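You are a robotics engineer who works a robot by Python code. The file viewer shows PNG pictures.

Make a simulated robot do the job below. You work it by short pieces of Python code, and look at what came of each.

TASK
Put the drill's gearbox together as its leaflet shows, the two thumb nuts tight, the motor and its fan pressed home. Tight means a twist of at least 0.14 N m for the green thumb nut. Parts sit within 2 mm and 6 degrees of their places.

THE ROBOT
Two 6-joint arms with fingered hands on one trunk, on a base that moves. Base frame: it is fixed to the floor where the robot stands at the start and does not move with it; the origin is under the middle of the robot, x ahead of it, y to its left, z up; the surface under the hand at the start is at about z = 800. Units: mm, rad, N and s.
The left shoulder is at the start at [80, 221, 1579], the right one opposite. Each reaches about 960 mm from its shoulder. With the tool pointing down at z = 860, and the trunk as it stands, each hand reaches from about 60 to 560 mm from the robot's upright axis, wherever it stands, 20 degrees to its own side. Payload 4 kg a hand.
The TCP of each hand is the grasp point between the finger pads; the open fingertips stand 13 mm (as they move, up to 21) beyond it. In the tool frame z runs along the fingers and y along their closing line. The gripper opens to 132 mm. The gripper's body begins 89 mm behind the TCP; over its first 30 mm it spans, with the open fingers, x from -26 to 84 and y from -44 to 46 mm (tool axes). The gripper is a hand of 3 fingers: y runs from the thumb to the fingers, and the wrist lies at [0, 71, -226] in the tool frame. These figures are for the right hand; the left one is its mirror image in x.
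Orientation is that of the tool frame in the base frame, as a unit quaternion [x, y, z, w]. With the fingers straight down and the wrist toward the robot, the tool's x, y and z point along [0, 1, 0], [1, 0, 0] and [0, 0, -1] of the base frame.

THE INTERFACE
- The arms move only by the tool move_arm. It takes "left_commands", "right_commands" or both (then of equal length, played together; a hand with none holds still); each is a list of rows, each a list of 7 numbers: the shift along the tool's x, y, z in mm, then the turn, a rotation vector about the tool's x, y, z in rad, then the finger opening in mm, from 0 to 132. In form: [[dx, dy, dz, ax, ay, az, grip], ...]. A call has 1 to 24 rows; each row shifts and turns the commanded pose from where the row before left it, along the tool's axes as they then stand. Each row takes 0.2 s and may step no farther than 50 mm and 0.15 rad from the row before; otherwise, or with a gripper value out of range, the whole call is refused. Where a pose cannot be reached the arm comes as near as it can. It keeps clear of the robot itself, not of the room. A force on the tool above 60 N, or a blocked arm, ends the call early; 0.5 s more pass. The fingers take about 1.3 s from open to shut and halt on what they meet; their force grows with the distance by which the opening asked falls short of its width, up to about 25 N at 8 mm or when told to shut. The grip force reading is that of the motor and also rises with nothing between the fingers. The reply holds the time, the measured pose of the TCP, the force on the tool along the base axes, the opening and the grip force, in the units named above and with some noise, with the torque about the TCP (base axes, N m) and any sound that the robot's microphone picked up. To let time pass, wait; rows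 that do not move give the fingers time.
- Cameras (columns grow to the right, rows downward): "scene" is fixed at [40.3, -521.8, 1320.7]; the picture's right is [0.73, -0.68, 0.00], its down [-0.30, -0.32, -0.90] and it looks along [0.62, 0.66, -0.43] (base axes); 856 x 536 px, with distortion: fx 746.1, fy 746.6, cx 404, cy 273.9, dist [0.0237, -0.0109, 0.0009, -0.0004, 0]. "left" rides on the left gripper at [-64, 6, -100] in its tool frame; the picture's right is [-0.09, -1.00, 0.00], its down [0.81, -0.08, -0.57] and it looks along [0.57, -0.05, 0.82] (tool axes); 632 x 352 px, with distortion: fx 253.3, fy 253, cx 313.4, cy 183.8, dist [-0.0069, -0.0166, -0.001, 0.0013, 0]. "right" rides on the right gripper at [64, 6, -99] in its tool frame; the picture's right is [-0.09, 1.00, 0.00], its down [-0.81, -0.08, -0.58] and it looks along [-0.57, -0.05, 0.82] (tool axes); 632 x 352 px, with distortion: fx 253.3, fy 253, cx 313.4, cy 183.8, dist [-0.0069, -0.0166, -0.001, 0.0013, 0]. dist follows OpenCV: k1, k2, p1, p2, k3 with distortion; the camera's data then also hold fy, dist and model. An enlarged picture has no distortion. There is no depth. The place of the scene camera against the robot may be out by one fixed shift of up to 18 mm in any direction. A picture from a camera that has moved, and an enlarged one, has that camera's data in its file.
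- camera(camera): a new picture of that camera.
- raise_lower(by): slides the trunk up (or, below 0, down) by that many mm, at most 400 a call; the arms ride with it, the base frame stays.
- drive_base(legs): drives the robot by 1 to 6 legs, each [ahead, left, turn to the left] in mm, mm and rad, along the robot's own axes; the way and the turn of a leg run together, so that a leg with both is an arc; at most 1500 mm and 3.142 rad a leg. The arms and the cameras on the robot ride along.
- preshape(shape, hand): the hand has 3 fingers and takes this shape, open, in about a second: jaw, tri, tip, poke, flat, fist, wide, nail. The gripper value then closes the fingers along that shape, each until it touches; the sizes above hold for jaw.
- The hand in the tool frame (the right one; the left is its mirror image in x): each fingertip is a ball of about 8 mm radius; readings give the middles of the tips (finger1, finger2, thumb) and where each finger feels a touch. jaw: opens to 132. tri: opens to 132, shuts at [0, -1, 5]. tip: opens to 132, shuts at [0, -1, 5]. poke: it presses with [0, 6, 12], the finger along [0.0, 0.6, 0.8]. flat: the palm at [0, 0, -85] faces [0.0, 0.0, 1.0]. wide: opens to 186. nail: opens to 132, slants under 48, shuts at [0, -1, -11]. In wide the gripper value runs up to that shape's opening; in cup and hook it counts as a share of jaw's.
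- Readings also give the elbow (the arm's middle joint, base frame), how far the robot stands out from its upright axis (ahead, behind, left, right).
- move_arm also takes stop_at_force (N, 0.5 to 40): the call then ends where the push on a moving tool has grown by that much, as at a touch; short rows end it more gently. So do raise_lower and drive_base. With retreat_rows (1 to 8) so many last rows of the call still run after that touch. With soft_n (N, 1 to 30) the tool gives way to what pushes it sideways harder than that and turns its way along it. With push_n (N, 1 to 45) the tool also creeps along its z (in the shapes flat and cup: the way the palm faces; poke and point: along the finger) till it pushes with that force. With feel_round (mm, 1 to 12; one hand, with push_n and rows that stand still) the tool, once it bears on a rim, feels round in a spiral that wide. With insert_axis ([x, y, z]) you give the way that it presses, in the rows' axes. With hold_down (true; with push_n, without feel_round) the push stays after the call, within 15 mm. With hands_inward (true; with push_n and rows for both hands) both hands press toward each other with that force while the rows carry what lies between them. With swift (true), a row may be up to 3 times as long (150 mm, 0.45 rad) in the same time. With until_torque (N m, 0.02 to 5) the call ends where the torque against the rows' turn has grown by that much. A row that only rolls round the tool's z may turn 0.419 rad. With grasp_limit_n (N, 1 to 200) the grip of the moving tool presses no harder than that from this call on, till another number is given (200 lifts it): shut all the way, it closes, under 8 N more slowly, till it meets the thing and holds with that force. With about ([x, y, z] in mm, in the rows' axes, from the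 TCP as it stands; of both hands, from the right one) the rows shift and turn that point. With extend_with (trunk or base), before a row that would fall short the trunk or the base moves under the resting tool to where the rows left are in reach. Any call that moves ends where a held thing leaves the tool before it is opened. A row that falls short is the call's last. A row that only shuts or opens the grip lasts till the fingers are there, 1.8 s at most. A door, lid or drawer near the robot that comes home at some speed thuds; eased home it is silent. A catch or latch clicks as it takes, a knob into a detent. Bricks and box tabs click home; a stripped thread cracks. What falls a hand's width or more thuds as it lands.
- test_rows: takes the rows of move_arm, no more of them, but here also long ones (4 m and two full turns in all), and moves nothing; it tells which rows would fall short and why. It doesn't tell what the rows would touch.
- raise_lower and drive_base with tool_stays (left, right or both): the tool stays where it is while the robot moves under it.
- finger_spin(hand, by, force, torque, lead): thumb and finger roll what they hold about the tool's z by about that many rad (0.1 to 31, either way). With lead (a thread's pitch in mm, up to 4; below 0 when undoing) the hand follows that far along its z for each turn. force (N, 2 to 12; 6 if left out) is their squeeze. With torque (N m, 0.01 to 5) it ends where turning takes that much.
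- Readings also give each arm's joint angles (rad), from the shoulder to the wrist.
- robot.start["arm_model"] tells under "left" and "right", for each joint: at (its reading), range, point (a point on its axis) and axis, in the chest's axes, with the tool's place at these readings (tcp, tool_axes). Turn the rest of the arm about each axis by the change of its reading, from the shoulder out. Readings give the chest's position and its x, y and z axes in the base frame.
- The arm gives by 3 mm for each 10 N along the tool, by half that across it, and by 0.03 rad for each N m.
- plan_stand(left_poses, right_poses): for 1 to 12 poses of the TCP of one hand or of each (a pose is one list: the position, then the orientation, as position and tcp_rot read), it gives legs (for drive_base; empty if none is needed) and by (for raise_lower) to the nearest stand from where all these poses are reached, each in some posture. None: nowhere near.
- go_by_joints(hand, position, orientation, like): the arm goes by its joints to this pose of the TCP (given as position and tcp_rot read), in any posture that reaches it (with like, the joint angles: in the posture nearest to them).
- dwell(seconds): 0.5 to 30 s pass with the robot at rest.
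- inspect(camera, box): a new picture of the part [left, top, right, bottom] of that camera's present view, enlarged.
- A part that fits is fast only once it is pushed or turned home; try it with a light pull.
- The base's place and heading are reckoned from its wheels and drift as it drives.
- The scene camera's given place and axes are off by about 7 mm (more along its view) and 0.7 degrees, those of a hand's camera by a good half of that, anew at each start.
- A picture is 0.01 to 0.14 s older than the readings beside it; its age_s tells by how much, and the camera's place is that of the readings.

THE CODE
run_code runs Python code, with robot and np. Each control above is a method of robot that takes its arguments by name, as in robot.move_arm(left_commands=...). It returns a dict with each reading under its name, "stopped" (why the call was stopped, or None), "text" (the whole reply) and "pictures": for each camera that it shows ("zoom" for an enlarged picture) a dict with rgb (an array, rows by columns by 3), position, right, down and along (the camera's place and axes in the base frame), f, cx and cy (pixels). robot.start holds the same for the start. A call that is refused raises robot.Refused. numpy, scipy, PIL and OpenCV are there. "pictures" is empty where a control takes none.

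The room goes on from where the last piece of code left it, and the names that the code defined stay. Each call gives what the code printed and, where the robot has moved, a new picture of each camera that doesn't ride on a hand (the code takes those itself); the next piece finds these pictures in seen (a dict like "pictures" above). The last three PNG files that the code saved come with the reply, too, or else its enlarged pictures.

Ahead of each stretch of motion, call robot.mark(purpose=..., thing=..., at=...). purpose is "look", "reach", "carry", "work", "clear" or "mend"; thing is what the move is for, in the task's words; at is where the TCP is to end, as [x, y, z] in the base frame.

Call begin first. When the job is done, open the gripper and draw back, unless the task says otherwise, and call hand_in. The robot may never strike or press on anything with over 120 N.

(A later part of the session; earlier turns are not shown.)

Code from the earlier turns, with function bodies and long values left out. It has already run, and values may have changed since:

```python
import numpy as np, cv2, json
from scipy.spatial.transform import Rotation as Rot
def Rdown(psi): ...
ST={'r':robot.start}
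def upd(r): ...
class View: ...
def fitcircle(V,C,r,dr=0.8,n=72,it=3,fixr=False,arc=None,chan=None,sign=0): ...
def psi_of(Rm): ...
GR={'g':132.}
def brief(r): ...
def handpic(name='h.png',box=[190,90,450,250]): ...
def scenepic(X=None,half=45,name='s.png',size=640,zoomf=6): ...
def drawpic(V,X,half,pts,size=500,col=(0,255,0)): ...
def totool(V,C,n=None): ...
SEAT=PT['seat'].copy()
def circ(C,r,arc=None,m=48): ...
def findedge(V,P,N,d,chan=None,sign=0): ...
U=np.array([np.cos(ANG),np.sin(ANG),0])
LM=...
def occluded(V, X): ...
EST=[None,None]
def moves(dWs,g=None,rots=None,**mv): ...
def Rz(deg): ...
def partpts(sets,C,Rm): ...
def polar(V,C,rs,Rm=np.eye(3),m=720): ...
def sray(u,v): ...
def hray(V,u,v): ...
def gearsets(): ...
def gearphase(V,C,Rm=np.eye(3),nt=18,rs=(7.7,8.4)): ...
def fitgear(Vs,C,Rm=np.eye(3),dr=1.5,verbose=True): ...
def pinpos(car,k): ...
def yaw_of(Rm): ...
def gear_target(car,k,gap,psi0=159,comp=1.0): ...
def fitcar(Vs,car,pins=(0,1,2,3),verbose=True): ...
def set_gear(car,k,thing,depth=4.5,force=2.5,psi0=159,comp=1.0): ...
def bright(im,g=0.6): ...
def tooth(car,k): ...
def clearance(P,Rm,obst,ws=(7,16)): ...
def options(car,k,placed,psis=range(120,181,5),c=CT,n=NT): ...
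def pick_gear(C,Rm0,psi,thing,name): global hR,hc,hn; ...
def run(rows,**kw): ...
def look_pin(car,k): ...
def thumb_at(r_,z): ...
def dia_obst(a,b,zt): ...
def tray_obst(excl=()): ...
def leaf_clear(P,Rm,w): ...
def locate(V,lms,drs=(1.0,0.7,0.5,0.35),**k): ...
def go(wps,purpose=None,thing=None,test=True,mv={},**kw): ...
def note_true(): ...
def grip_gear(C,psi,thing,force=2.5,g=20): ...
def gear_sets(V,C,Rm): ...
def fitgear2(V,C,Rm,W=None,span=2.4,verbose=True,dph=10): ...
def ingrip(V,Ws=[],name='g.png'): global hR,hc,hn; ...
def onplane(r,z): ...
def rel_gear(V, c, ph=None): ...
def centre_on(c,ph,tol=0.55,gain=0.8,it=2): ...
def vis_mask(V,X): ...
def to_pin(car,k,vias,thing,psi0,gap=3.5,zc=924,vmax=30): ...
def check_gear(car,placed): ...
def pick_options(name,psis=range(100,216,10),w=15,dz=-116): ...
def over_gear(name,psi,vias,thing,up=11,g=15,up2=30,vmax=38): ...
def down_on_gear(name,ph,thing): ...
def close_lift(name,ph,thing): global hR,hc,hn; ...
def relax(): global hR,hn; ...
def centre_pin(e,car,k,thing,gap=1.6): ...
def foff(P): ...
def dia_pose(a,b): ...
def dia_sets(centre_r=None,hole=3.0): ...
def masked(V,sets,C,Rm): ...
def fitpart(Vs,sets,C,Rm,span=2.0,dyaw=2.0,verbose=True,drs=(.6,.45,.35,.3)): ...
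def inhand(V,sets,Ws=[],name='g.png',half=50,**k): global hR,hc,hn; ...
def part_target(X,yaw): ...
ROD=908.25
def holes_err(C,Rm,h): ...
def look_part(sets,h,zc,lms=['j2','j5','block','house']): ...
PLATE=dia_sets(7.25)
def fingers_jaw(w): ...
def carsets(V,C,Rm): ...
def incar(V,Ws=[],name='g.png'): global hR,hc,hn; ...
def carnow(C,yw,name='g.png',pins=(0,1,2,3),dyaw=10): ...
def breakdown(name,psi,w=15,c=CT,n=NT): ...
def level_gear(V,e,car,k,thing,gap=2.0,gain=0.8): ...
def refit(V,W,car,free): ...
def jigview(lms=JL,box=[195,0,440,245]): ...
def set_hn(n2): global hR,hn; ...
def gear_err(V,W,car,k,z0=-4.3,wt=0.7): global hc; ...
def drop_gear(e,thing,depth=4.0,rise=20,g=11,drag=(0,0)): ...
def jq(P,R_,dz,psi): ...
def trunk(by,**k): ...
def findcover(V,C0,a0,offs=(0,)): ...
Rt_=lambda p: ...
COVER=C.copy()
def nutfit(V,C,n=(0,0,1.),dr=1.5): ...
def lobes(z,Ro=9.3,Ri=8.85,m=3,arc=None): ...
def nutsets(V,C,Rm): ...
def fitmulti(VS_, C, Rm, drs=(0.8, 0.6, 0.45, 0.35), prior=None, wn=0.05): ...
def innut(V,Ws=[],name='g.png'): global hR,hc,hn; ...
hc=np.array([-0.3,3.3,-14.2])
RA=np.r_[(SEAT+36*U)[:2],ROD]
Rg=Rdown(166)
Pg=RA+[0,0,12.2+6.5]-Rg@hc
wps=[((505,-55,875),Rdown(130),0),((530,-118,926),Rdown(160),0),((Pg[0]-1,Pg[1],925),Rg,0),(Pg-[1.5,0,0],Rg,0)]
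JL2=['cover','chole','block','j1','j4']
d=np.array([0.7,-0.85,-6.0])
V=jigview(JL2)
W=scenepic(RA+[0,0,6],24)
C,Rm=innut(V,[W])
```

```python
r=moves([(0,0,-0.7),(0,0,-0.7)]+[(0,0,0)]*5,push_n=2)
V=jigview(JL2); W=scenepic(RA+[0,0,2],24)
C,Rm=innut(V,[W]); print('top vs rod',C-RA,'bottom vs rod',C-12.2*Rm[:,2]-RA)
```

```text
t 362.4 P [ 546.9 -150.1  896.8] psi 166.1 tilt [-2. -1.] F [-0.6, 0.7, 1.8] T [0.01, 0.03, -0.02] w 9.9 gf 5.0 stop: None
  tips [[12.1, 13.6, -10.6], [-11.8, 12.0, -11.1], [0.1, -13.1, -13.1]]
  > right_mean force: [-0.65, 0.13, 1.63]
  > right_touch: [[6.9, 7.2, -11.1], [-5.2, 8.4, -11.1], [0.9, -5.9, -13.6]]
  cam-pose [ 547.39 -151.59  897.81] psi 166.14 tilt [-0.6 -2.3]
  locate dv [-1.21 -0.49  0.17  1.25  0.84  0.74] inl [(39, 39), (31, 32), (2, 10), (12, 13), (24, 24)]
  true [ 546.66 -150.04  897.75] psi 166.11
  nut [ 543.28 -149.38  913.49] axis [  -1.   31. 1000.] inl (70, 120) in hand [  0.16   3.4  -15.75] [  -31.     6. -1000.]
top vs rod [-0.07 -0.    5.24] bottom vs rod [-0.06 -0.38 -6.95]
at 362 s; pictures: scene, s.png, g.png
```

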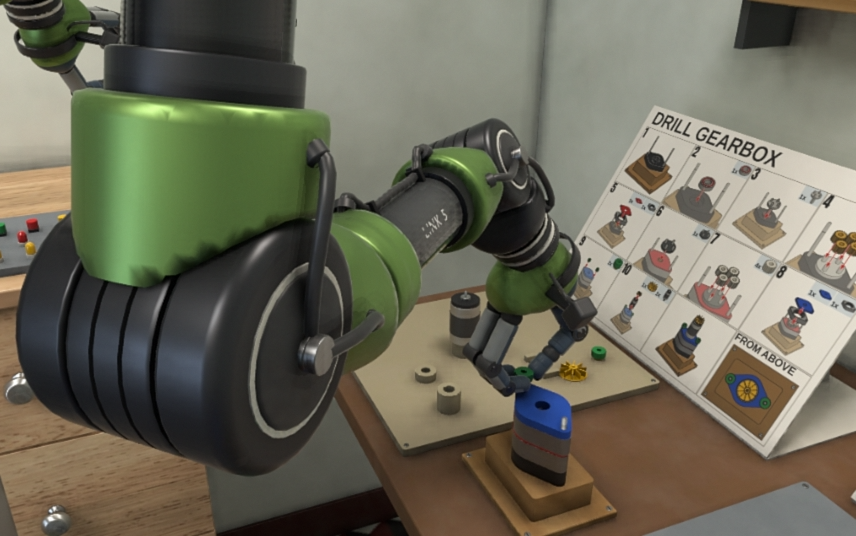

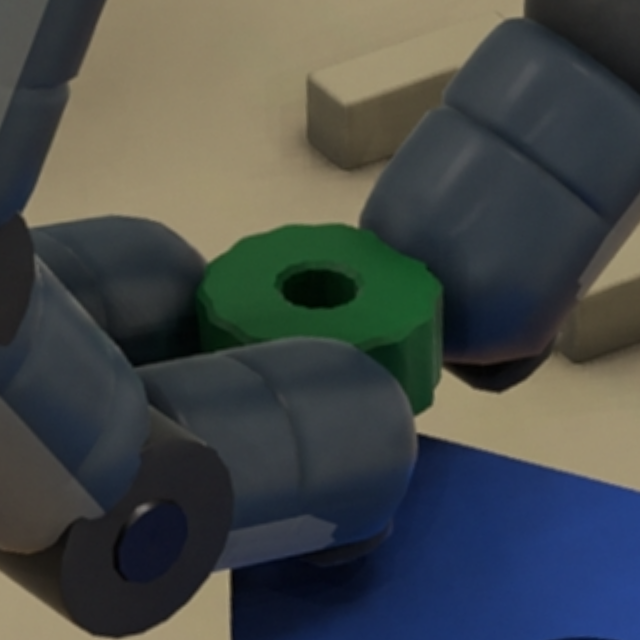

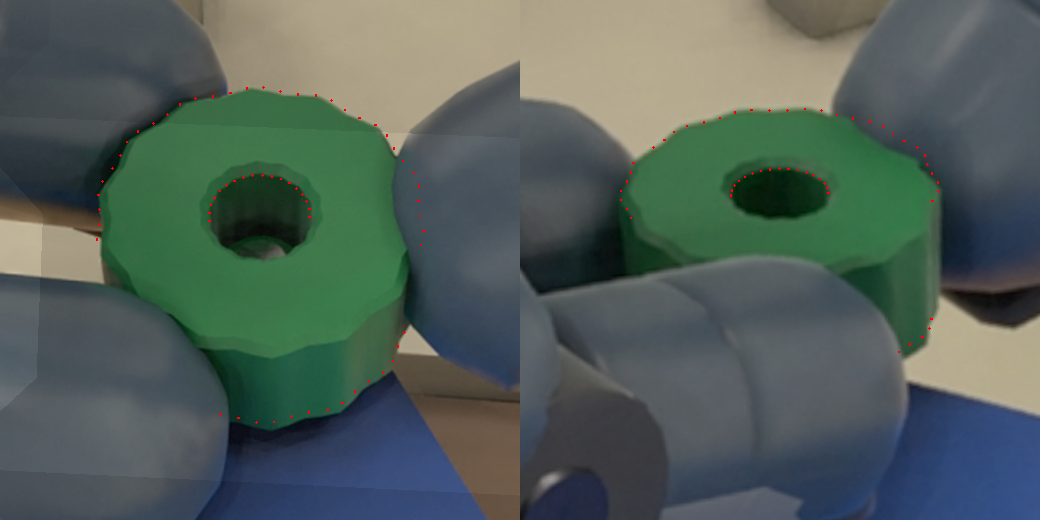

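```python
robot.mark(purpose='work',thing='green thumb nut',at=[float(x) for x in EST[0]+[0,0,-0.8]])
t0=ST['r']['clock']
r=upd(robot.finger_spin(hand='right',by=6.3,force=6,torque=0.17,lead=0.8)); brief(r); print(r['clock']-t0)
print(r['right_joint angles'])
GR['g']=r['right_width']
V=jigview(JL2); W=scenepic(RA+[0,0,2],24)
C,Rm=innut(V,[W]); print('top vs rod',C-RA)
```

```text
t 404.9 P [ 543.6 -150.5  896.2] psi 105.8 tilt [ -0. -14.] F [0.0, -1.2, -0.6] T [0.02, -0.03, 0.01] w 14.0 gf 0.1 stop: None
  tips [[11.7, 13.3, -12.4], [-12.3, 13.1, -10.5], [-0.5, -16.8, -12.4]]
  > right_mean force: [-0.99, -0.46, -0.24]
  > right_touch: [-, -, [-1.0, -9.1, -12.6]]
  > fingers rolled: 6.283
  > strokes: 6
42.5
[-0.079, -0.23, 0.0, 1.829, -0.695, -1.735, -1.398]
  locate dv [0.68 2.   0.64 0.96 0.31 0.02] inl [(31, 32), (32, 32), (22, 28), (24, 24), (1, 5)]
  true [ 543.6  -150.44  895.99] psi 105.77
  nut [ 543.24 -149.35  912.12] axis [-57. -42. 997.] inl (86, 151) in hand [ -0.12   1.06 -16.14] [  56.  -31. -998.]
top vs rod [-0.12  0.03  3.87]
at 405 s; pictures: scene, s.png, g.png
```

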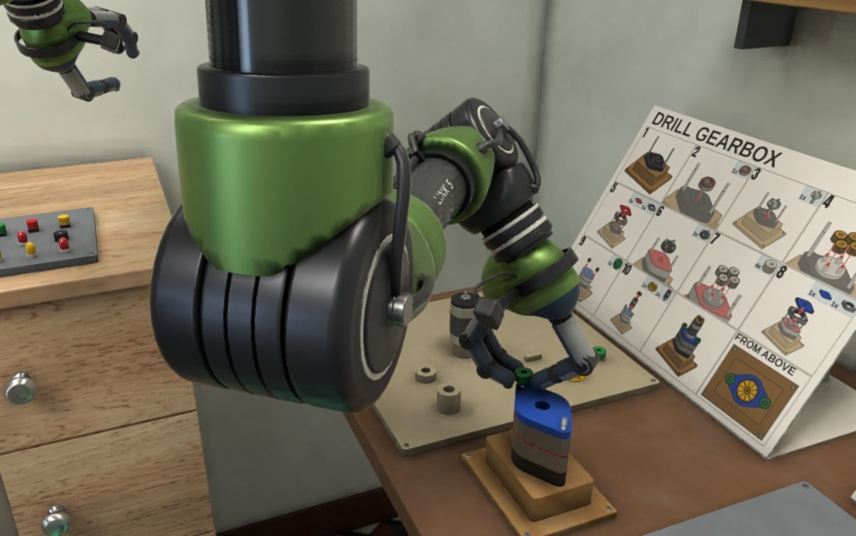

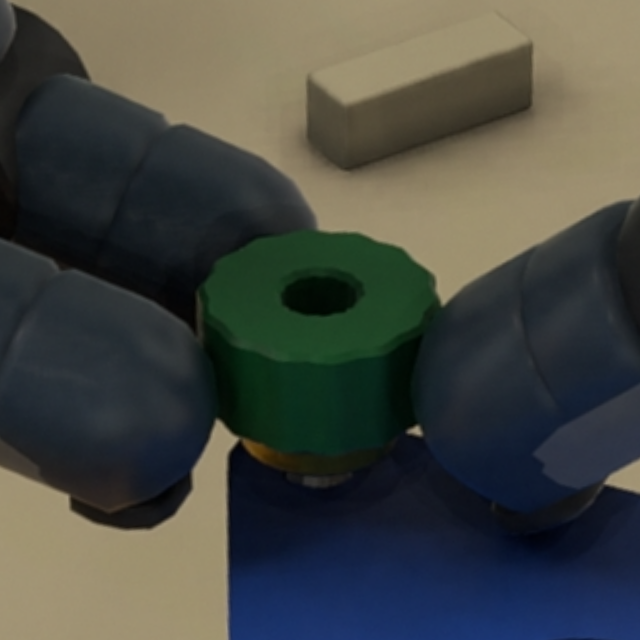

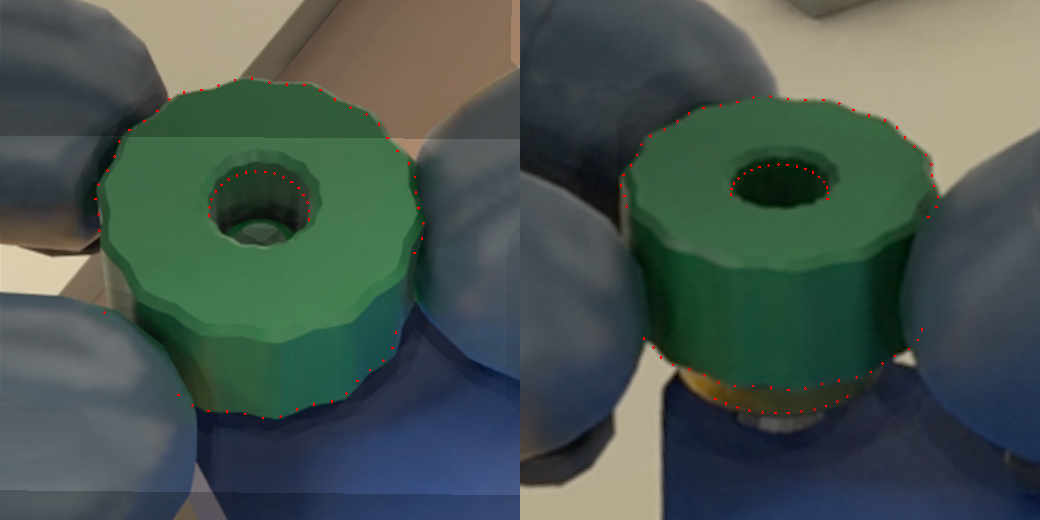

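```python
def nutz(W,R0,zs,name='g.png'):
    best=(-1,)
    for ph in np.arange(0,25.7,2.1):
        Rm=Rz(ph); C0=np.r_[R0[:2],np.mean(zs)]; S_=nutsets(W,C0,Rm); P=np.concatenate([s[0] for s in S_])@Rm.T; N=np.concatenate([s[1] for s in S_])@Rm.T
        sh=np.array([(R0[0],R0[1],z) for z in zs]); X=P[None]+sh[:,None,:]
        d=np.linalg.norm(np.sqrt(W.sample(X+0.2*N)+4)-np.sqrt(W.sample(X-0.2*N)+4),axis=-1); sc_=np.minimum(d,2.5).mean(1)
        if sc_.max()>best[0]: best=(sc_.max(),zs[sc_.argmax()],ph)
    C=np.r_[R0[:2],best[1]]; Rm=Rz(best[2]); print('  nut top %.2f phase %.0f score %.2f'%(best[1],best[2],best[0]))
    if name: bright(drawpic(W,C-[0,0,6],15,np.concatenate([partpts(nutsets(W,C,Rm),C,Rm),circ(np.r_[R0[:2],897.3],3.0,m=24)[0]]),600,col=(255,0,0)),0.7).save(name)
    return best[1]
z1=nutz(W,RA,np.arange(908,915,0.05))
print(r['text'])
```

```text
nut top 912.70 phase 19 score 1.51
clock: 404.9
left_position: [447.3, 470.4, 1134.0]
left_tcp_rot: [0.494, 0.705, 0.47, 0.194]
left_contact_force: [-0.3, -0.9, 0.8]
left_mean force: [0.13, 0.15, -0.03]
left_ft_torque: [-0.01, 0.0, 0.03]
left_width: 29.0
left_finger_force: 0.0
left_shape: jaw
left_fingertips: [[-12.1, 23.1, 6.0], [11.6, 22.6, 5.2], [0.5, -24.5, 3.6]]
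left_joint angles: [0.253, -0.096, 0.0, 2.251, -0.096, -1.759, -0.3]
left_elbow: [79.7, 177.1, 1144.0]
right_position: [543.6, -150.5, 896.2]
right_tcp_rot: [-0.137, 0.99, -0.001, 0.007]
right_contact_force: [0.0, -1.2, -0.6]
right_mean force: [-0.99, -0.46, -0.24]
right_ft_torque: [0.02, -0.03, 0.01]
right_width: 14.0
right_finger_force: 0.1
right_shape: nail
right_fingertips: [[11.7, 13.3, -12.4], [-12.3, 13.1, -10.5], [-0.5, -16.8, -12.4]]
right_touch: [-, -, [-1.0, -9.1, -12.6]]
right_joint angles: [-0.079, -0.23, 0.0, 1.829, -0.695, -1.735, -1.398]
right_elbow: [222.1, -248.7, 1151.1]
trunk travel left (down, up): [-777.0, 63.0]
robot x, y, heading: [96.5, -61.6, 0.44]
stands out: [567.0, 290.0, 360.0, 344.0]
chest position: [100.6, -61.0, 1524.0]
chest axes: [[0.9066, 0.4221, -0.0013], [-0.4221, 0.9066, 0.0], [0.0012, 0.0006, 1.0]]
fingers rolled: 6.283
strokes: 6
at 405 s; pictures: g.png
```

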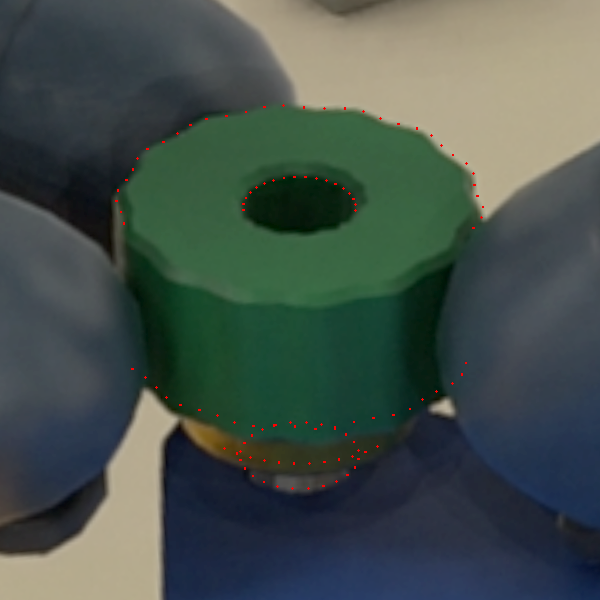

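```python
robot.mark(purpose='work',thing='green thumb nut',at=[float(x) for x in EST[0]])
t0=ST['r']['clock']
r=upd(robot.finger_spin(hand='right',by=18.85,force=5,torque=0.15,lead=0.05)); brief(r); print(r['clock']-t0)
GR['g']=r['right_width']
V=jigview(JL2); W=scenepic(RA+[0,0,0],24); z2=nutz(W,RA,np.arange(908,915,0.05)); print(totool(V,np.r_[RA[:2],z2]))
```

```text
t 468.4 P [ 542.3 -150.3  896.8] psi 105.2 tilt [ -3. -25.] F [0.4, 0.4, -0.5] T [0.03, 0.01, -0.02] w 17.6 gf 0.0 stop: None
  tips [[12.1, 12.8, -11.1], [-12.2, 15.3, -10.7], [-0.1, -20.1, -12.0]]
  > right_mean force: [-0.29, 0.34, 0.31]
  > fingers rolled: 8.378
  > strokes: 8
63.5
  locate dv [-1.05  1.15 -0.42  0.88 -1.79  0.14] inl [(22, 32), (32, 32), (24, 30), (23, 24), (1, 4)]
  true [ 542.09 -151.02  895.66] psi 105.17
  nut top 911.90 phase 15 score 1.65
[ -2.07   1.09 -16.21]
at 468 s; pictures: scene, s.png, g.png
```

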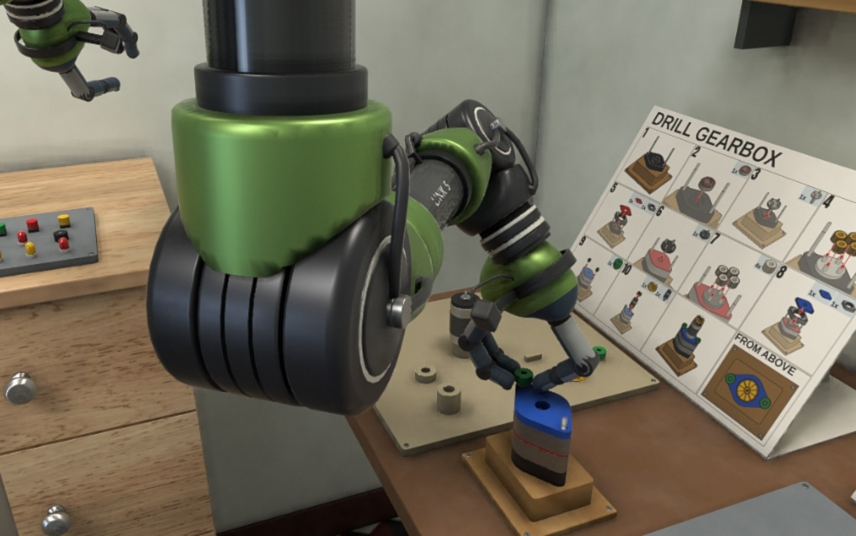

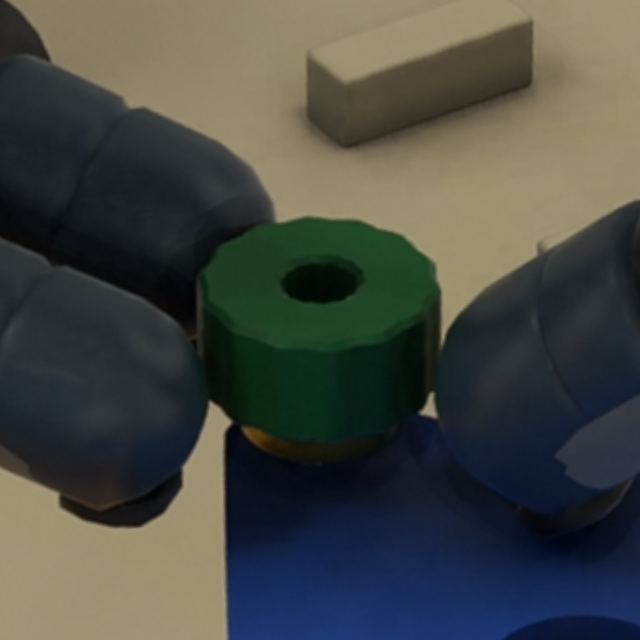

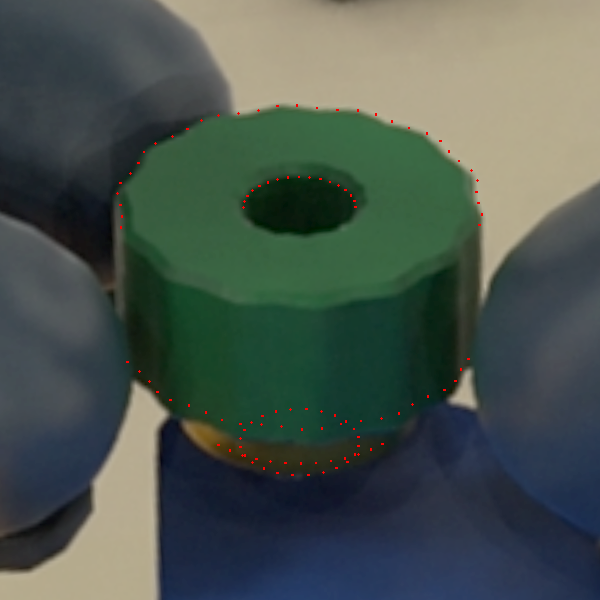

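```python
ZN=z2
def wind(psi,P,g,n=8):
    P0,R0_=EST; R1=Rdown(psi); rv=Rot.from_matrix(R1@R0_.T).as_rotvec(); n=max(n,int(np.ceil(np.linalg.norm(rv)/0.148)))
    return moves([(P-P0)/n]*n,g=g,rots=[rv/n]*n)
robot.mark(purpose='work',thing='green thumb nut',at=[float(x) for x in RA*[1,1,0]+[0,0,896.6]])
r=run([[0,0,0,0,0,0,25]])
Pg=np.r_[RA[:2],896.6]-Rdown(174)@[0,1.0,0]
r=wind(174,Pg,25); print(r["right joints allow a turn about the tool's z of"] if "right joints allow a turn about the tool's z of" in r else r['right_joint angles'])
V=jigview(JL2); print(totool(V,np.r_[RA[:2],ZN])); handpic()
```

```text
t 469.2 P [ 542.2 -150.1  897.2] psi 105.1 tilt [ -4. -29.] F [0.0, 0.0, 1.1] T [-0.04, 0.02, 0.02] w 25.9 gf 0.1 stop: None
  tips [[12.3, 20.2, -10.1], [-12.2, 20.6, -10.7], [-0.1, -23.1, -12.2]]
  > right_mean force: [0.24, 0.08, 0.37]
  > right_touch: [-, -, [5.3, -21.7, -1.3]]
  cam-pose [ 543.42 -151.53  897.19] psi 105.11 tilt [ -4.3 -26.9]
t 471.7 P [ 544.3 -148.9  897.1] psi 174.2 tilt [-2. -4.] F [-0.2, -0.4, -0.1] T [0.0, 0.01, -0.01] w 24.9 gf 0.1 stop: None
  tips [[12.3, 20.2, -10.1], [-12.2, 20.6, -10.7], [0.4, -22.5, -12.4]]
  cam-pose [ 544.53 -149.93  896.33] psi 174.09 tilt [-2.1 -4.8]
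[1.571, -0.175]
  locate dv [-2.9   1.04 -1.7  -0.7   1.07  0.72] inl [(30, 40), (31, 32), (9, 12), (0, 0), (24, 24)]
  true [ 545.43 -148.5   896.52] psi 174.21
[  1.06   1.89 -15.39]
at 472 s; pictures: scene, h.png
```

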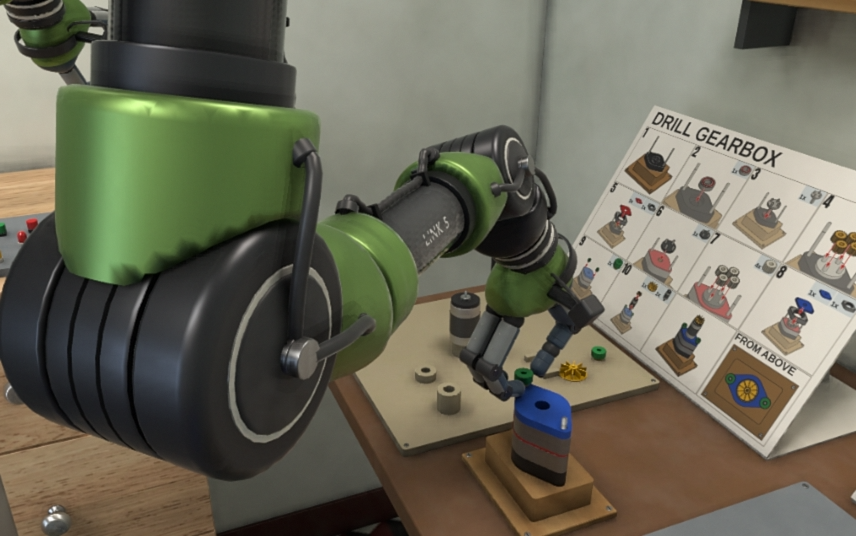

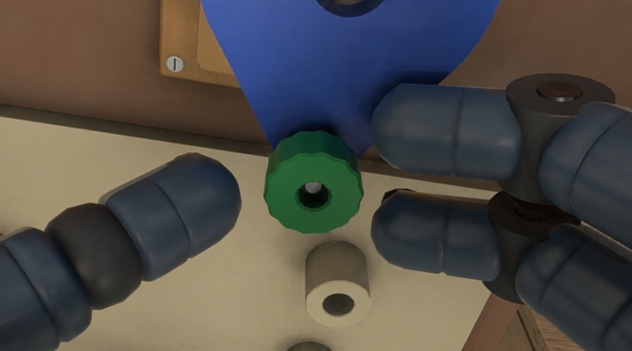

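```python
ct=totool(V,np.r_[RA[:2],ZN]); d=EST[1]@np.array([ct[0],ct[1]-0.5,0])*0.9+[0,0,896.9-EST[0][2]]
r=moves([d*.6,d*.4],g=25)
PROF=np.array([.1,.18,.22,.22,.18,.1])
def roll(deg,g,prof=PROF): return [[0,0,0,0,0,float(np.radians(deg)*f),g] for f in prof]
r=run([[0,0,0,0,0,0,0]],grasp_limit_n=8)
r=run(roll(74,0),until_torque=0.15)
V=jigview(JL2); W=scenepic(RA+[0,0,0],24); ZN=nutz(W,RA,np.arange(908,915,0.05)); print(totool(V,np.r_[RA[:2],ZN]),r['right_joint angles'])
```

```text
t 472.3 P [ 544.4 -150.7  895.1] psi 174.0 tilt [-2. -4.] F [0.5, 0.5, -0.6] T [0.01, 0.01, 0.0] w 24.9 gf 0.1 stop: None
  tips [[12.3, 20.2, -10.1], [-12.2, 20.6, -10.7], [0.4, -22.5, -12.4]]
  cam-pose [ 544.72 -152.89  895.03] psi 174.05 tilt [-1.6 -2.1]
t 473.7 P [ 544.7 -148.8  896.7] psi 174.2 tilt [-2. -4.] F [4.4, 0.0, 0.6] T [0.0, 0.03, 0.03] w 8.5 gf 8.1 stop: None
  tips [[11.7, 10.9, -10.2], [-10.9, 11.1, -9.9], [-0.1, -13.6, -12.2]]
  > right_mean force: [1.12, 0.29, 0.23]
  > right_touch: [[7.5, 5.6, -10.5], [-6.6, 5.9, -11.3], [0.3, -7.7, -11.9]]
  cam-pose [ 545.05 -151.98  896.06] psi 173.97 tilt [ 1.7 -3.6]
t 475.5 P [ 543.5 -152.   896.3] psi 100.0 tilt [2. 0.] F [0.9, -3.5, 0.0] T [0.06, 0.0, -0.01] w 5.7 gf 8.0 stop: None
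  tips [[11.5, 10.0, -11.6], [-12.2, 8.8, -12.1], [0.7, -11.8, -12.8]]
  > right_touch: [[7.7, 5.5, -12.2], [-7.1, 6.0, -12.0], [1.6, -7.9, -13.0]]
  cam-pose [ 544.66 -151.3   896.48] psi 100.00 tilt [ 4.1 -2.4]
  locate dv [ 5.   -0.43 -0.83  0.31 -0.41 -0.29] inl [(23, 30), (31, 32), (12, 30), (24, 24), (1, 3)]
  true [ 543.64 -151.13  896.19] psi 100.02
  nut top 911.70 phase 6 score 1.25
[  0.01   1.83 -15.51] [-0.065, -0.209, 0.0, 1.813, -0.675, -1.799, -1.337]
at 475 s; pictures: scene, s.png, g.png
```

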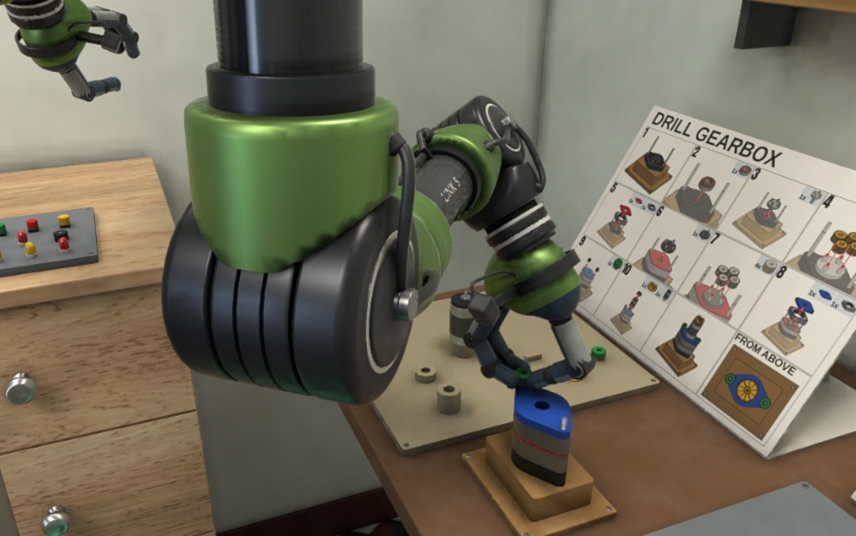

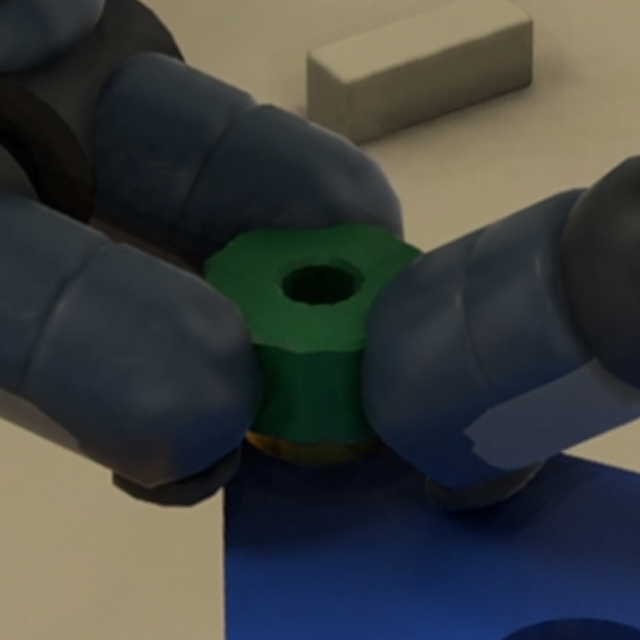

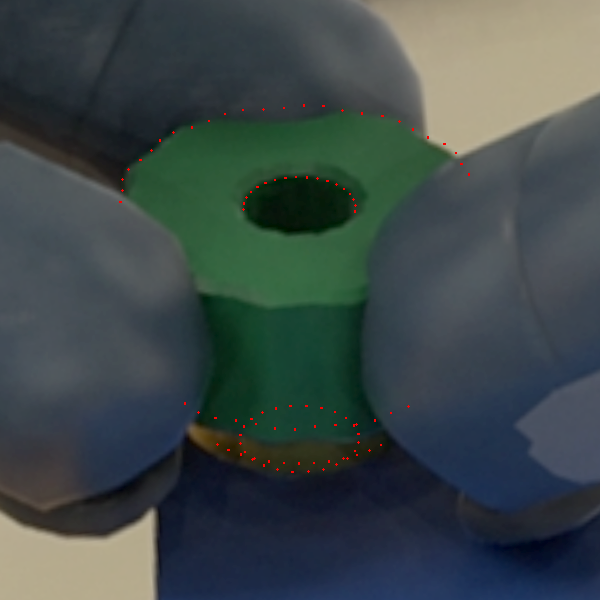

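```python
import io,contextlib
def quiet(f,*a,**k):
    with contextlib.redirect_stdout(io.StringIO()): return f(*a,**k)
def stroke(R0,zt,lms,deg=74,psi_hi=174,fl=6,tq=0.1,zgo=None,yoff=1.2):
    global ZN
    P0,R0_=EST; psi=psi_of(R0_); back=psi_hi-psi
    Pg=np.r_[R0[:2],zt]-Rdown(psi)@[0,yoff,0]*0.5-Rdown(psi_hi)@[0,yoff,0]*0.5; d=(Pg-P0)*0.6
    rows=[[0,0,0,0,0,0,24]]+roll(-back,24); rows[1][:3]=[float(x) for x in R0_.T@d]
    r=quiet(run,rows); V=quiet(jigview,lms); c0=totool(V,np.r_[R0[:2],ZN])
    r=quiet(run,[[0,0,0,0,0,0,0]]+roll(deg,0),grasp_limit_n=fl,until_torque=tq)
    V=quiet(jigview,lms); W=View('scene'); W.grab3(R0,12,dz=8); ZN=quiet(nutz,W,R0,np.arange(908.5,914.5,0.05))
    print('t',r['clock'],'psi %.0f'%psi_of(EST[1]),'nut %.2f'%ZN,'start',np.round(c0,1),'end',np.round(totool(V,np.r_[R0[:2],ZN]),1),'F',r['right_contact_force'],'T',r['right_ft_torque'],'w',r['right_width'],r['stopped'])
    for l in r['text'].split('\n'):
        if 'sound' in l or 'crack' in l or 'click' in l: print('   >',l)
    return r
for i in range(4):
    r=stroke(RA,896.9,JL2)
    if r['stopped']: break
```

```text
t 480.7 psi 100 nut 911.55 start [  1.1   2.3 -14.5] end [  1.2   1.2 -14.5] F [3.5, -1.6, 0.0] T [0.03, 0.04, 0.01] w 8.9 None
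t 486.3 psi 100 nut 911.45 start [  0.9   2.4 -14.5] end [  0.3   0.9 -15.4] F [3.1, -0.8, 0.0] T [0.05, 0.05, 0.02] w 7.8 None
t 491.3 psi 100 nut 911.35 start [  1.9   1.7 -12.6] end [  1.1   1.1 -14. ] F [3.1, -0.8, -0.2] T [0.02, 0.02, -0.01] w 8.6 None
t 496.3 psi 100 nut 911.15 start [  1.7   1.8 -13.8] end [  1.1   0.8 -14.6] F [4.2, -3.4, 0.3] T [0.1, 0.07, 0.02] w 8.8 None
at 496 s; pictures: scene, g.png
```

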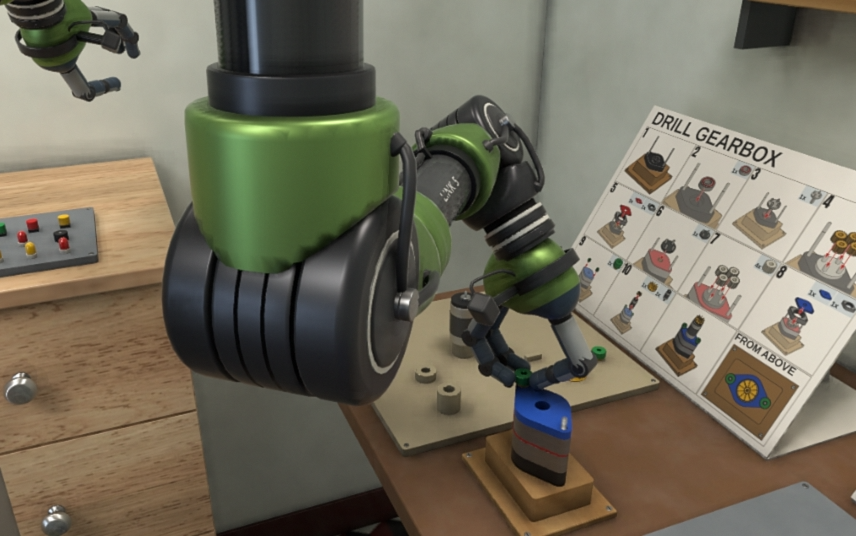

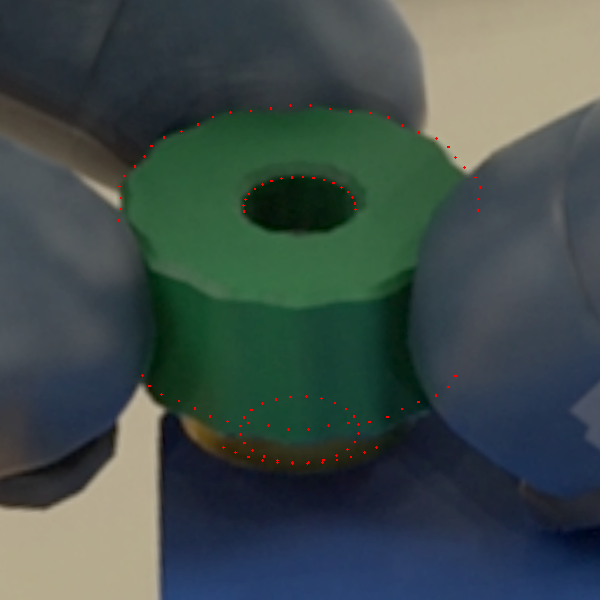

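```python
for i in range(7):
    r=stroke(RA,896.4,JL2,yoff=1.5)
    if r['stopped'] or ZN<910.05: break
W=scenepic(RA+[0,0,-4],20)
```

```text
t 502.4 psi 100 nut 911.00 start [  0.8   0.5 -13.7] end [ -0.4  -0.1 -14. ] F [2.4, 0.9, -0.5] T [-0.02, 0.03, -0.02] w 9.1 None
t 507.8 psi 100 nut 910.90 start [  0.2   0.2 -14.6] end [  0.5   0.  -14.4] F [1.7, -1.4, -0.1] T [-0.02, 0.01, 0.06] w 10.1 None
t 513.2 psi 100 nut 910.80 start [ -0.6   1.8 -13.4] end [ -0.1   2.2 -13.9] F [0.4, -3.3, -0.3] T [0.08, -0.03, 0.01] w 9.1 None
t 518.7 psi 100 nut 910.70 start [  0.8   1.6 -13.7] end [  1.6  -0.  -15.1] F [2.5, -0.1, 0.1] T [0.03, 0.03, 0.05] w 8.4 None
t 524.1 psi 100 nut 910.50 start [  0.6   2.  -14.4] end [  0.6   1.5 -14.5] F [3.0, -3.0, -0.1] T [0.03, 0.01, 0.01] w 6.2 None
t 530.6 psi 100 nut 910.35 start [  0.2   2.1 -13.3] end [  0.    1.8 -13.7] F [3.4, -5.2, 0.4] T [0.08, 0.04, 0.0] w 9.8 None
t 536.9 psi 100 nut 910.25 start [  0.7   2.  -13.2] end [  0.6   2.  -14.4] F [2.1, -4.0, 0.1] T [0.09, 0.04, 0.04] w 8.0 None
at 537 s; pictures: scene, g.png, s.png
```

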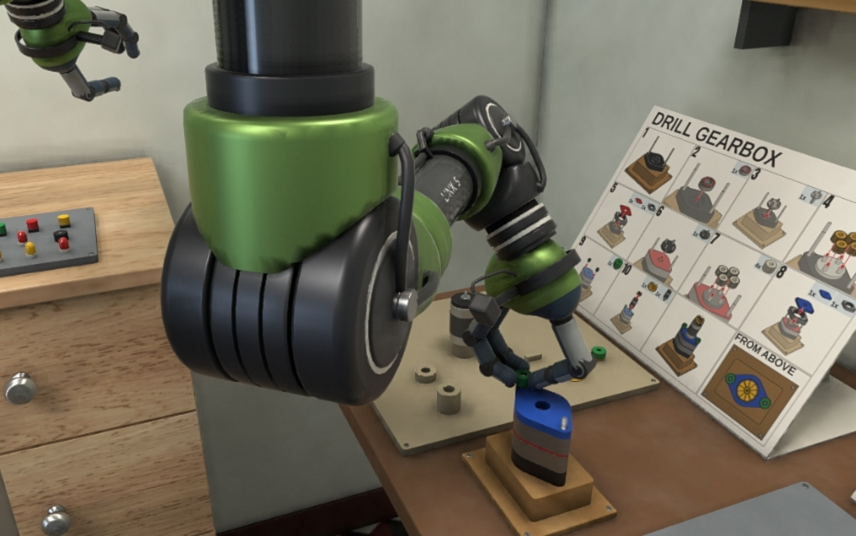

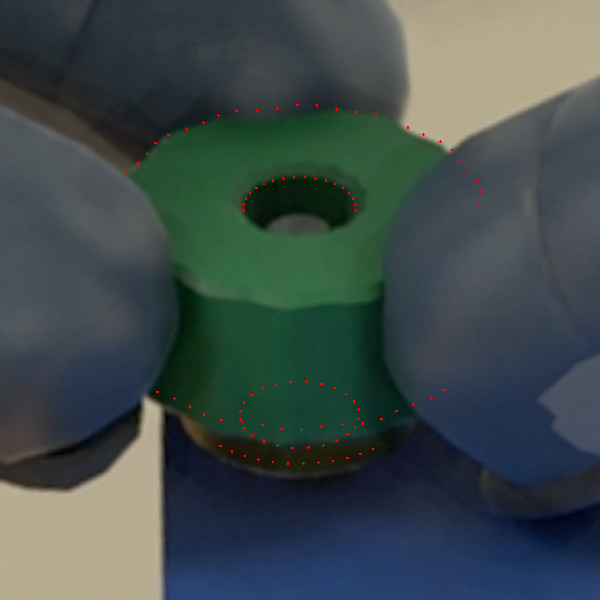

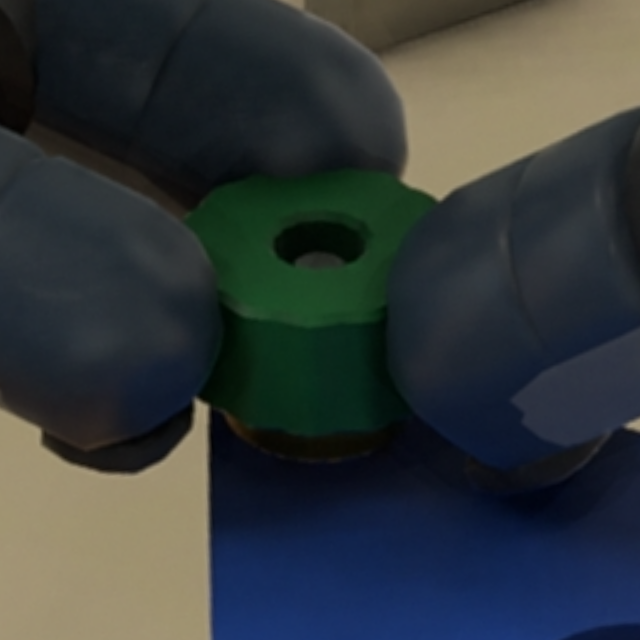

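```python
for i in range(4):
    z_=ZN; r=stroke(RA,896.2,JL2,yoff=1.3,fl=9,tq=0.1)
    if r['stopped'] or abs(r['right_ft_torque'][2])>0.07 or z_-ZN<0.03: break
W=scenepic(RA+[0,0,-4],20)
```

```text
t 542.4 psi 100 nut 910.10 start [  2.    0.8 -13.4] end [  1.3   0.3 -14.1] F [3.4, -2.0, 0.0] T [0.02, 0.02, 0.05] w 8.4 None
t 547.7 psi 100 nut 909.30 start [  1.4   1.6 -13. ] end [  0.3   0.2 -12.6] F [2.2, -3.2, 0.5] T [0.02, 0.01, 0.02] w 6.3 None
t 552.7 psi 100 nut 910.05 start [  1.2   2.2 -12.3] end [  1.    1.5 -13.2] F [2.4, -2.3, -0.8] T [0.05, 0.02, 0.0] w 5.4 None
at 553 s; pictures: scene, g.png, s.png
```

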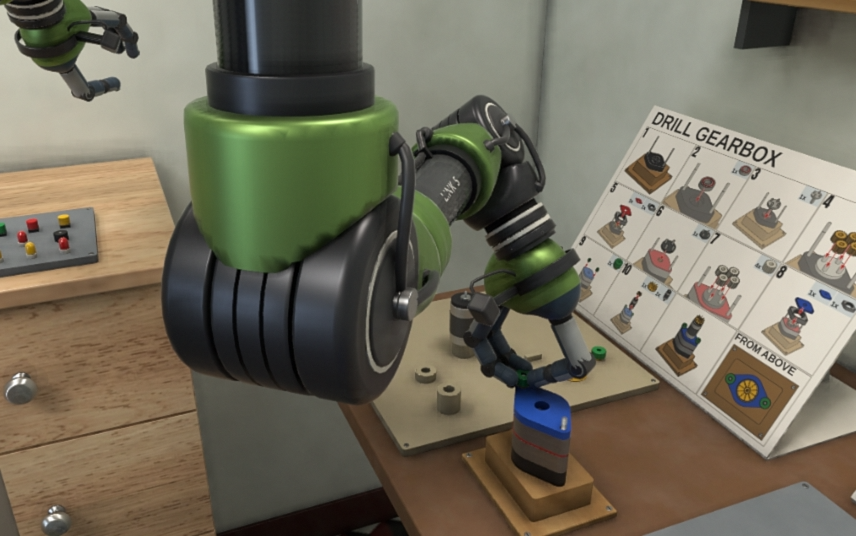

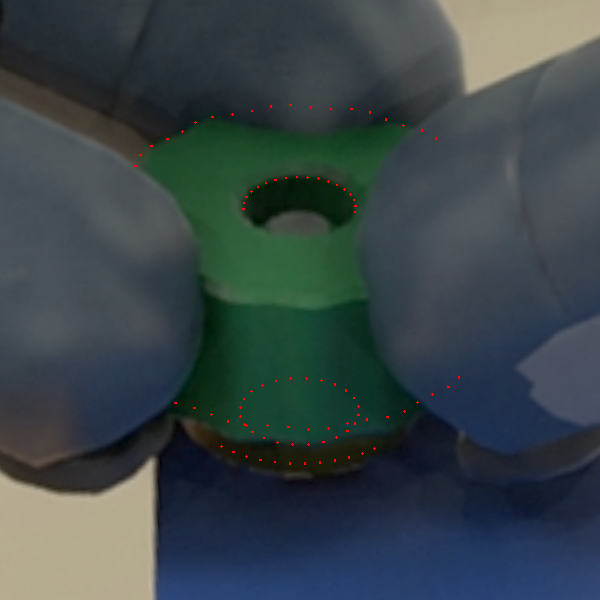

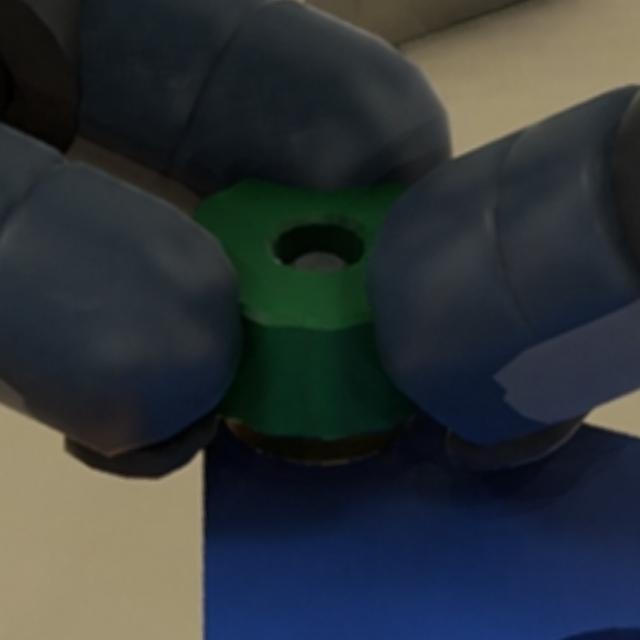

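```python
def nutphase(V,R0,z):
    C=np.r_[R0[:2],z]; c=fitcircle(V,C,2.9,1.2)[0]; best=[]
    for ph in np.arange(0,25.7,0.5):
        Rm=Rz(ph); S_=nutsets(V,c,Rm)[:2]; P=np.concatenate([s[0] for s in S_])@Rm.T+c; N=np.concatenate([s[1] for s in S_])@Rm.T
        E,w=findedge(V,P,N,0.7); dd=((E-P)*N).sum(1); dd-=np.median(dd); best.append((np.sum(w*np.minimum(np.abs(dd),0.25))/np.sum(w),ph))
    return min(best)[1],round(min(best)[0],3),round(max(best)[0],3)
P0,R0_=EST; back=177-psi_of(R0_)
rows=[[0,0,0,0,0,0,24]]+roll(-back,24); Pg=np.r_[RA[:2],895.0]-Rdown(160)@[0,1.8,0]; d=Pg-P0
rows[1][:3]=[float(x) for x in R0_.T@(d*[.8,.8,0])]; rows[-1][2]=float(-d[2]*0.9)
r=run(rows); V=jigview(JL2); W=scenepic(RA+[0,0,-4],20); ZN=nutz(W,RA,np.arange(908.5,914.5,0.05)); print(totool(V,np.r_[RA[:2],ZN]))
print('phase',nutphase(V,RA,ZN),nutphase(W,RA,ZN)); handpic(box=[250,130,390,250])
```

```text
t 555.4 P [ 546.2 -149.2  895.9] psi 177.2 tilt [ 1. -1.] F [-0.2, -0.8, -0.4] T [-0.01, 0.0, 0.01] w 24.2 gf 0.1 stop: None
  tips [[12.2, 19.2, -11.3], [-12.2, 19.5, -11.3], [-0.4, -20.1, -11.8]]
  cam-pose [ 545.44 -149.29  894.35] psi 177.14 tilt [ 3.8 -0.5]
  locate dv [-1.52  4.71  3.2  -0.86  1.28  0.2 ] inl [(30, 39), (30, 32), (11, 19), (0, 0), (24, 24)]
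  true [ 545.91 -148.04  895.02] psi 177.15
  nut top 910.00 phase 17 score 2.25
[  1.38   2.57 -14.98]
phase (np.float64(15.0), np.float64(0.138), np.float64(0.179)) (np.float64(16.0), np.float64(0.154), np.float64(0.181))
at 555 s; pictures: scene, s.png, g.png, h.png
```

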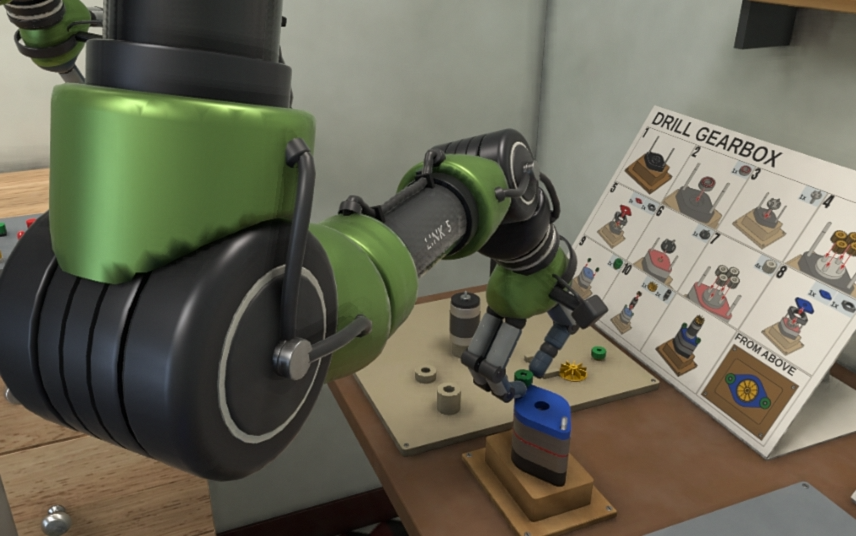

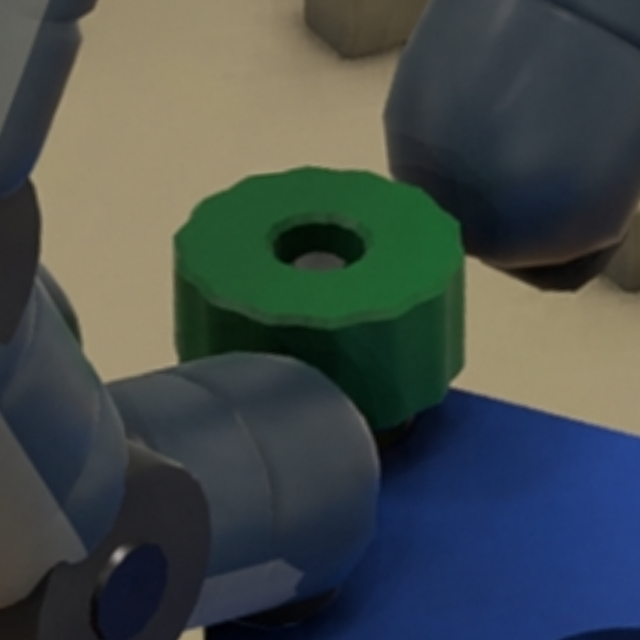

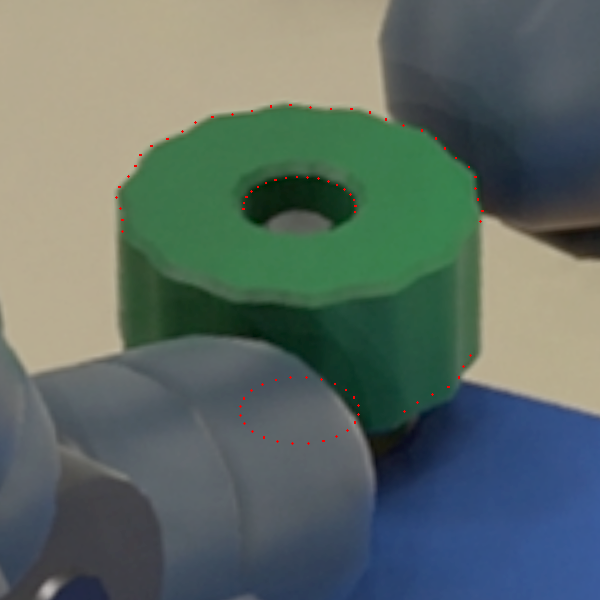

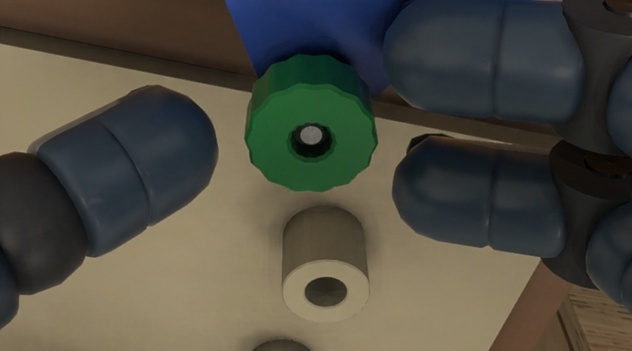

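```python
d=EST[1]@np.array([1.2,0.3,0]); r=quiet(moves,[d*.6,d*.4],g=22)
r=run([[0,0,0,0,0,0,0]],grasp_limit_n=14)
V=quiet(jigview,JL2); print('phase',nutphase(V,RA,ZN),totool(V,np.r_[RA[:2],ZN]))
r=run([[0,0,0,0,0,0.045,0]]*5,until_torque=0.17,about=[0,2.0,0])
V=quiet(jigview,JL2); W=scenepic(RA+[0,0,-4],20); print('phase',nutphase(V,RA,ZN),nutphase(W,RA,ZN),totool(V,np.r_[RA[:2],ZN])); handpic(box=[250,130,390,250])
```

```text
t 557.5 P [ 545.3 -150.4  894.2] psi 177.1 tilt [1. 1.] F [4.3, -0.7, 0.0] T [0.0, 0.03, -0.01] w 2.2 gf 12.3 stop: None
  tips [[12.1, 5.8, -11.8], [-11.5, 4.7, -11.6], [-0.1, -11.8, -12.9]]
  > right_mean force: [1.33, -0.18, 1.37]
  > right_touch: [[9.1, 4.0, -11.8], [-8.0, 3.1, -12.3], [-0.4, -7.2, -13.2]]
  cam-pose [ 546.4  -150.21  894.51] psi 177.16 tilt [3.6 1.6]
phase (np.float64(9.0), np.float64(0.142), np.float64(0.18)) [ -0.14   2.75 -15.85]
t 559.0 P [ 547.2 -150.3  894.8] psi 164.5 tilt [7. 0.] F [8.6, -1.8, 0.0] T [-0.01, 0.1, 0.07] w 0.0 gf 14.3 stop: None
  tips [[12.7, 0.8, -12.7], [-12.6, 1.5, -13.6], [-0.8, -8.6, -14.0]]
  > right_touch: [[9.2, 3.6, -13.2], [-7.9, 2.9, -12.1], [1.0, -5.3, -14.2]]
  cam-pose [ 548.83 -150.7   895.23] psi 164.42 tilt [ 6.9 -0.5]
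phase (np.float64(16.0), np.float64(0.155), np.float64(0.192)) (np.float64(16.0), np.float64(0.133), np.float64(0.23)) [ -0.11   5.27 -14.9 ]
at 559 s; pictures: scene, s.png, h.png
```

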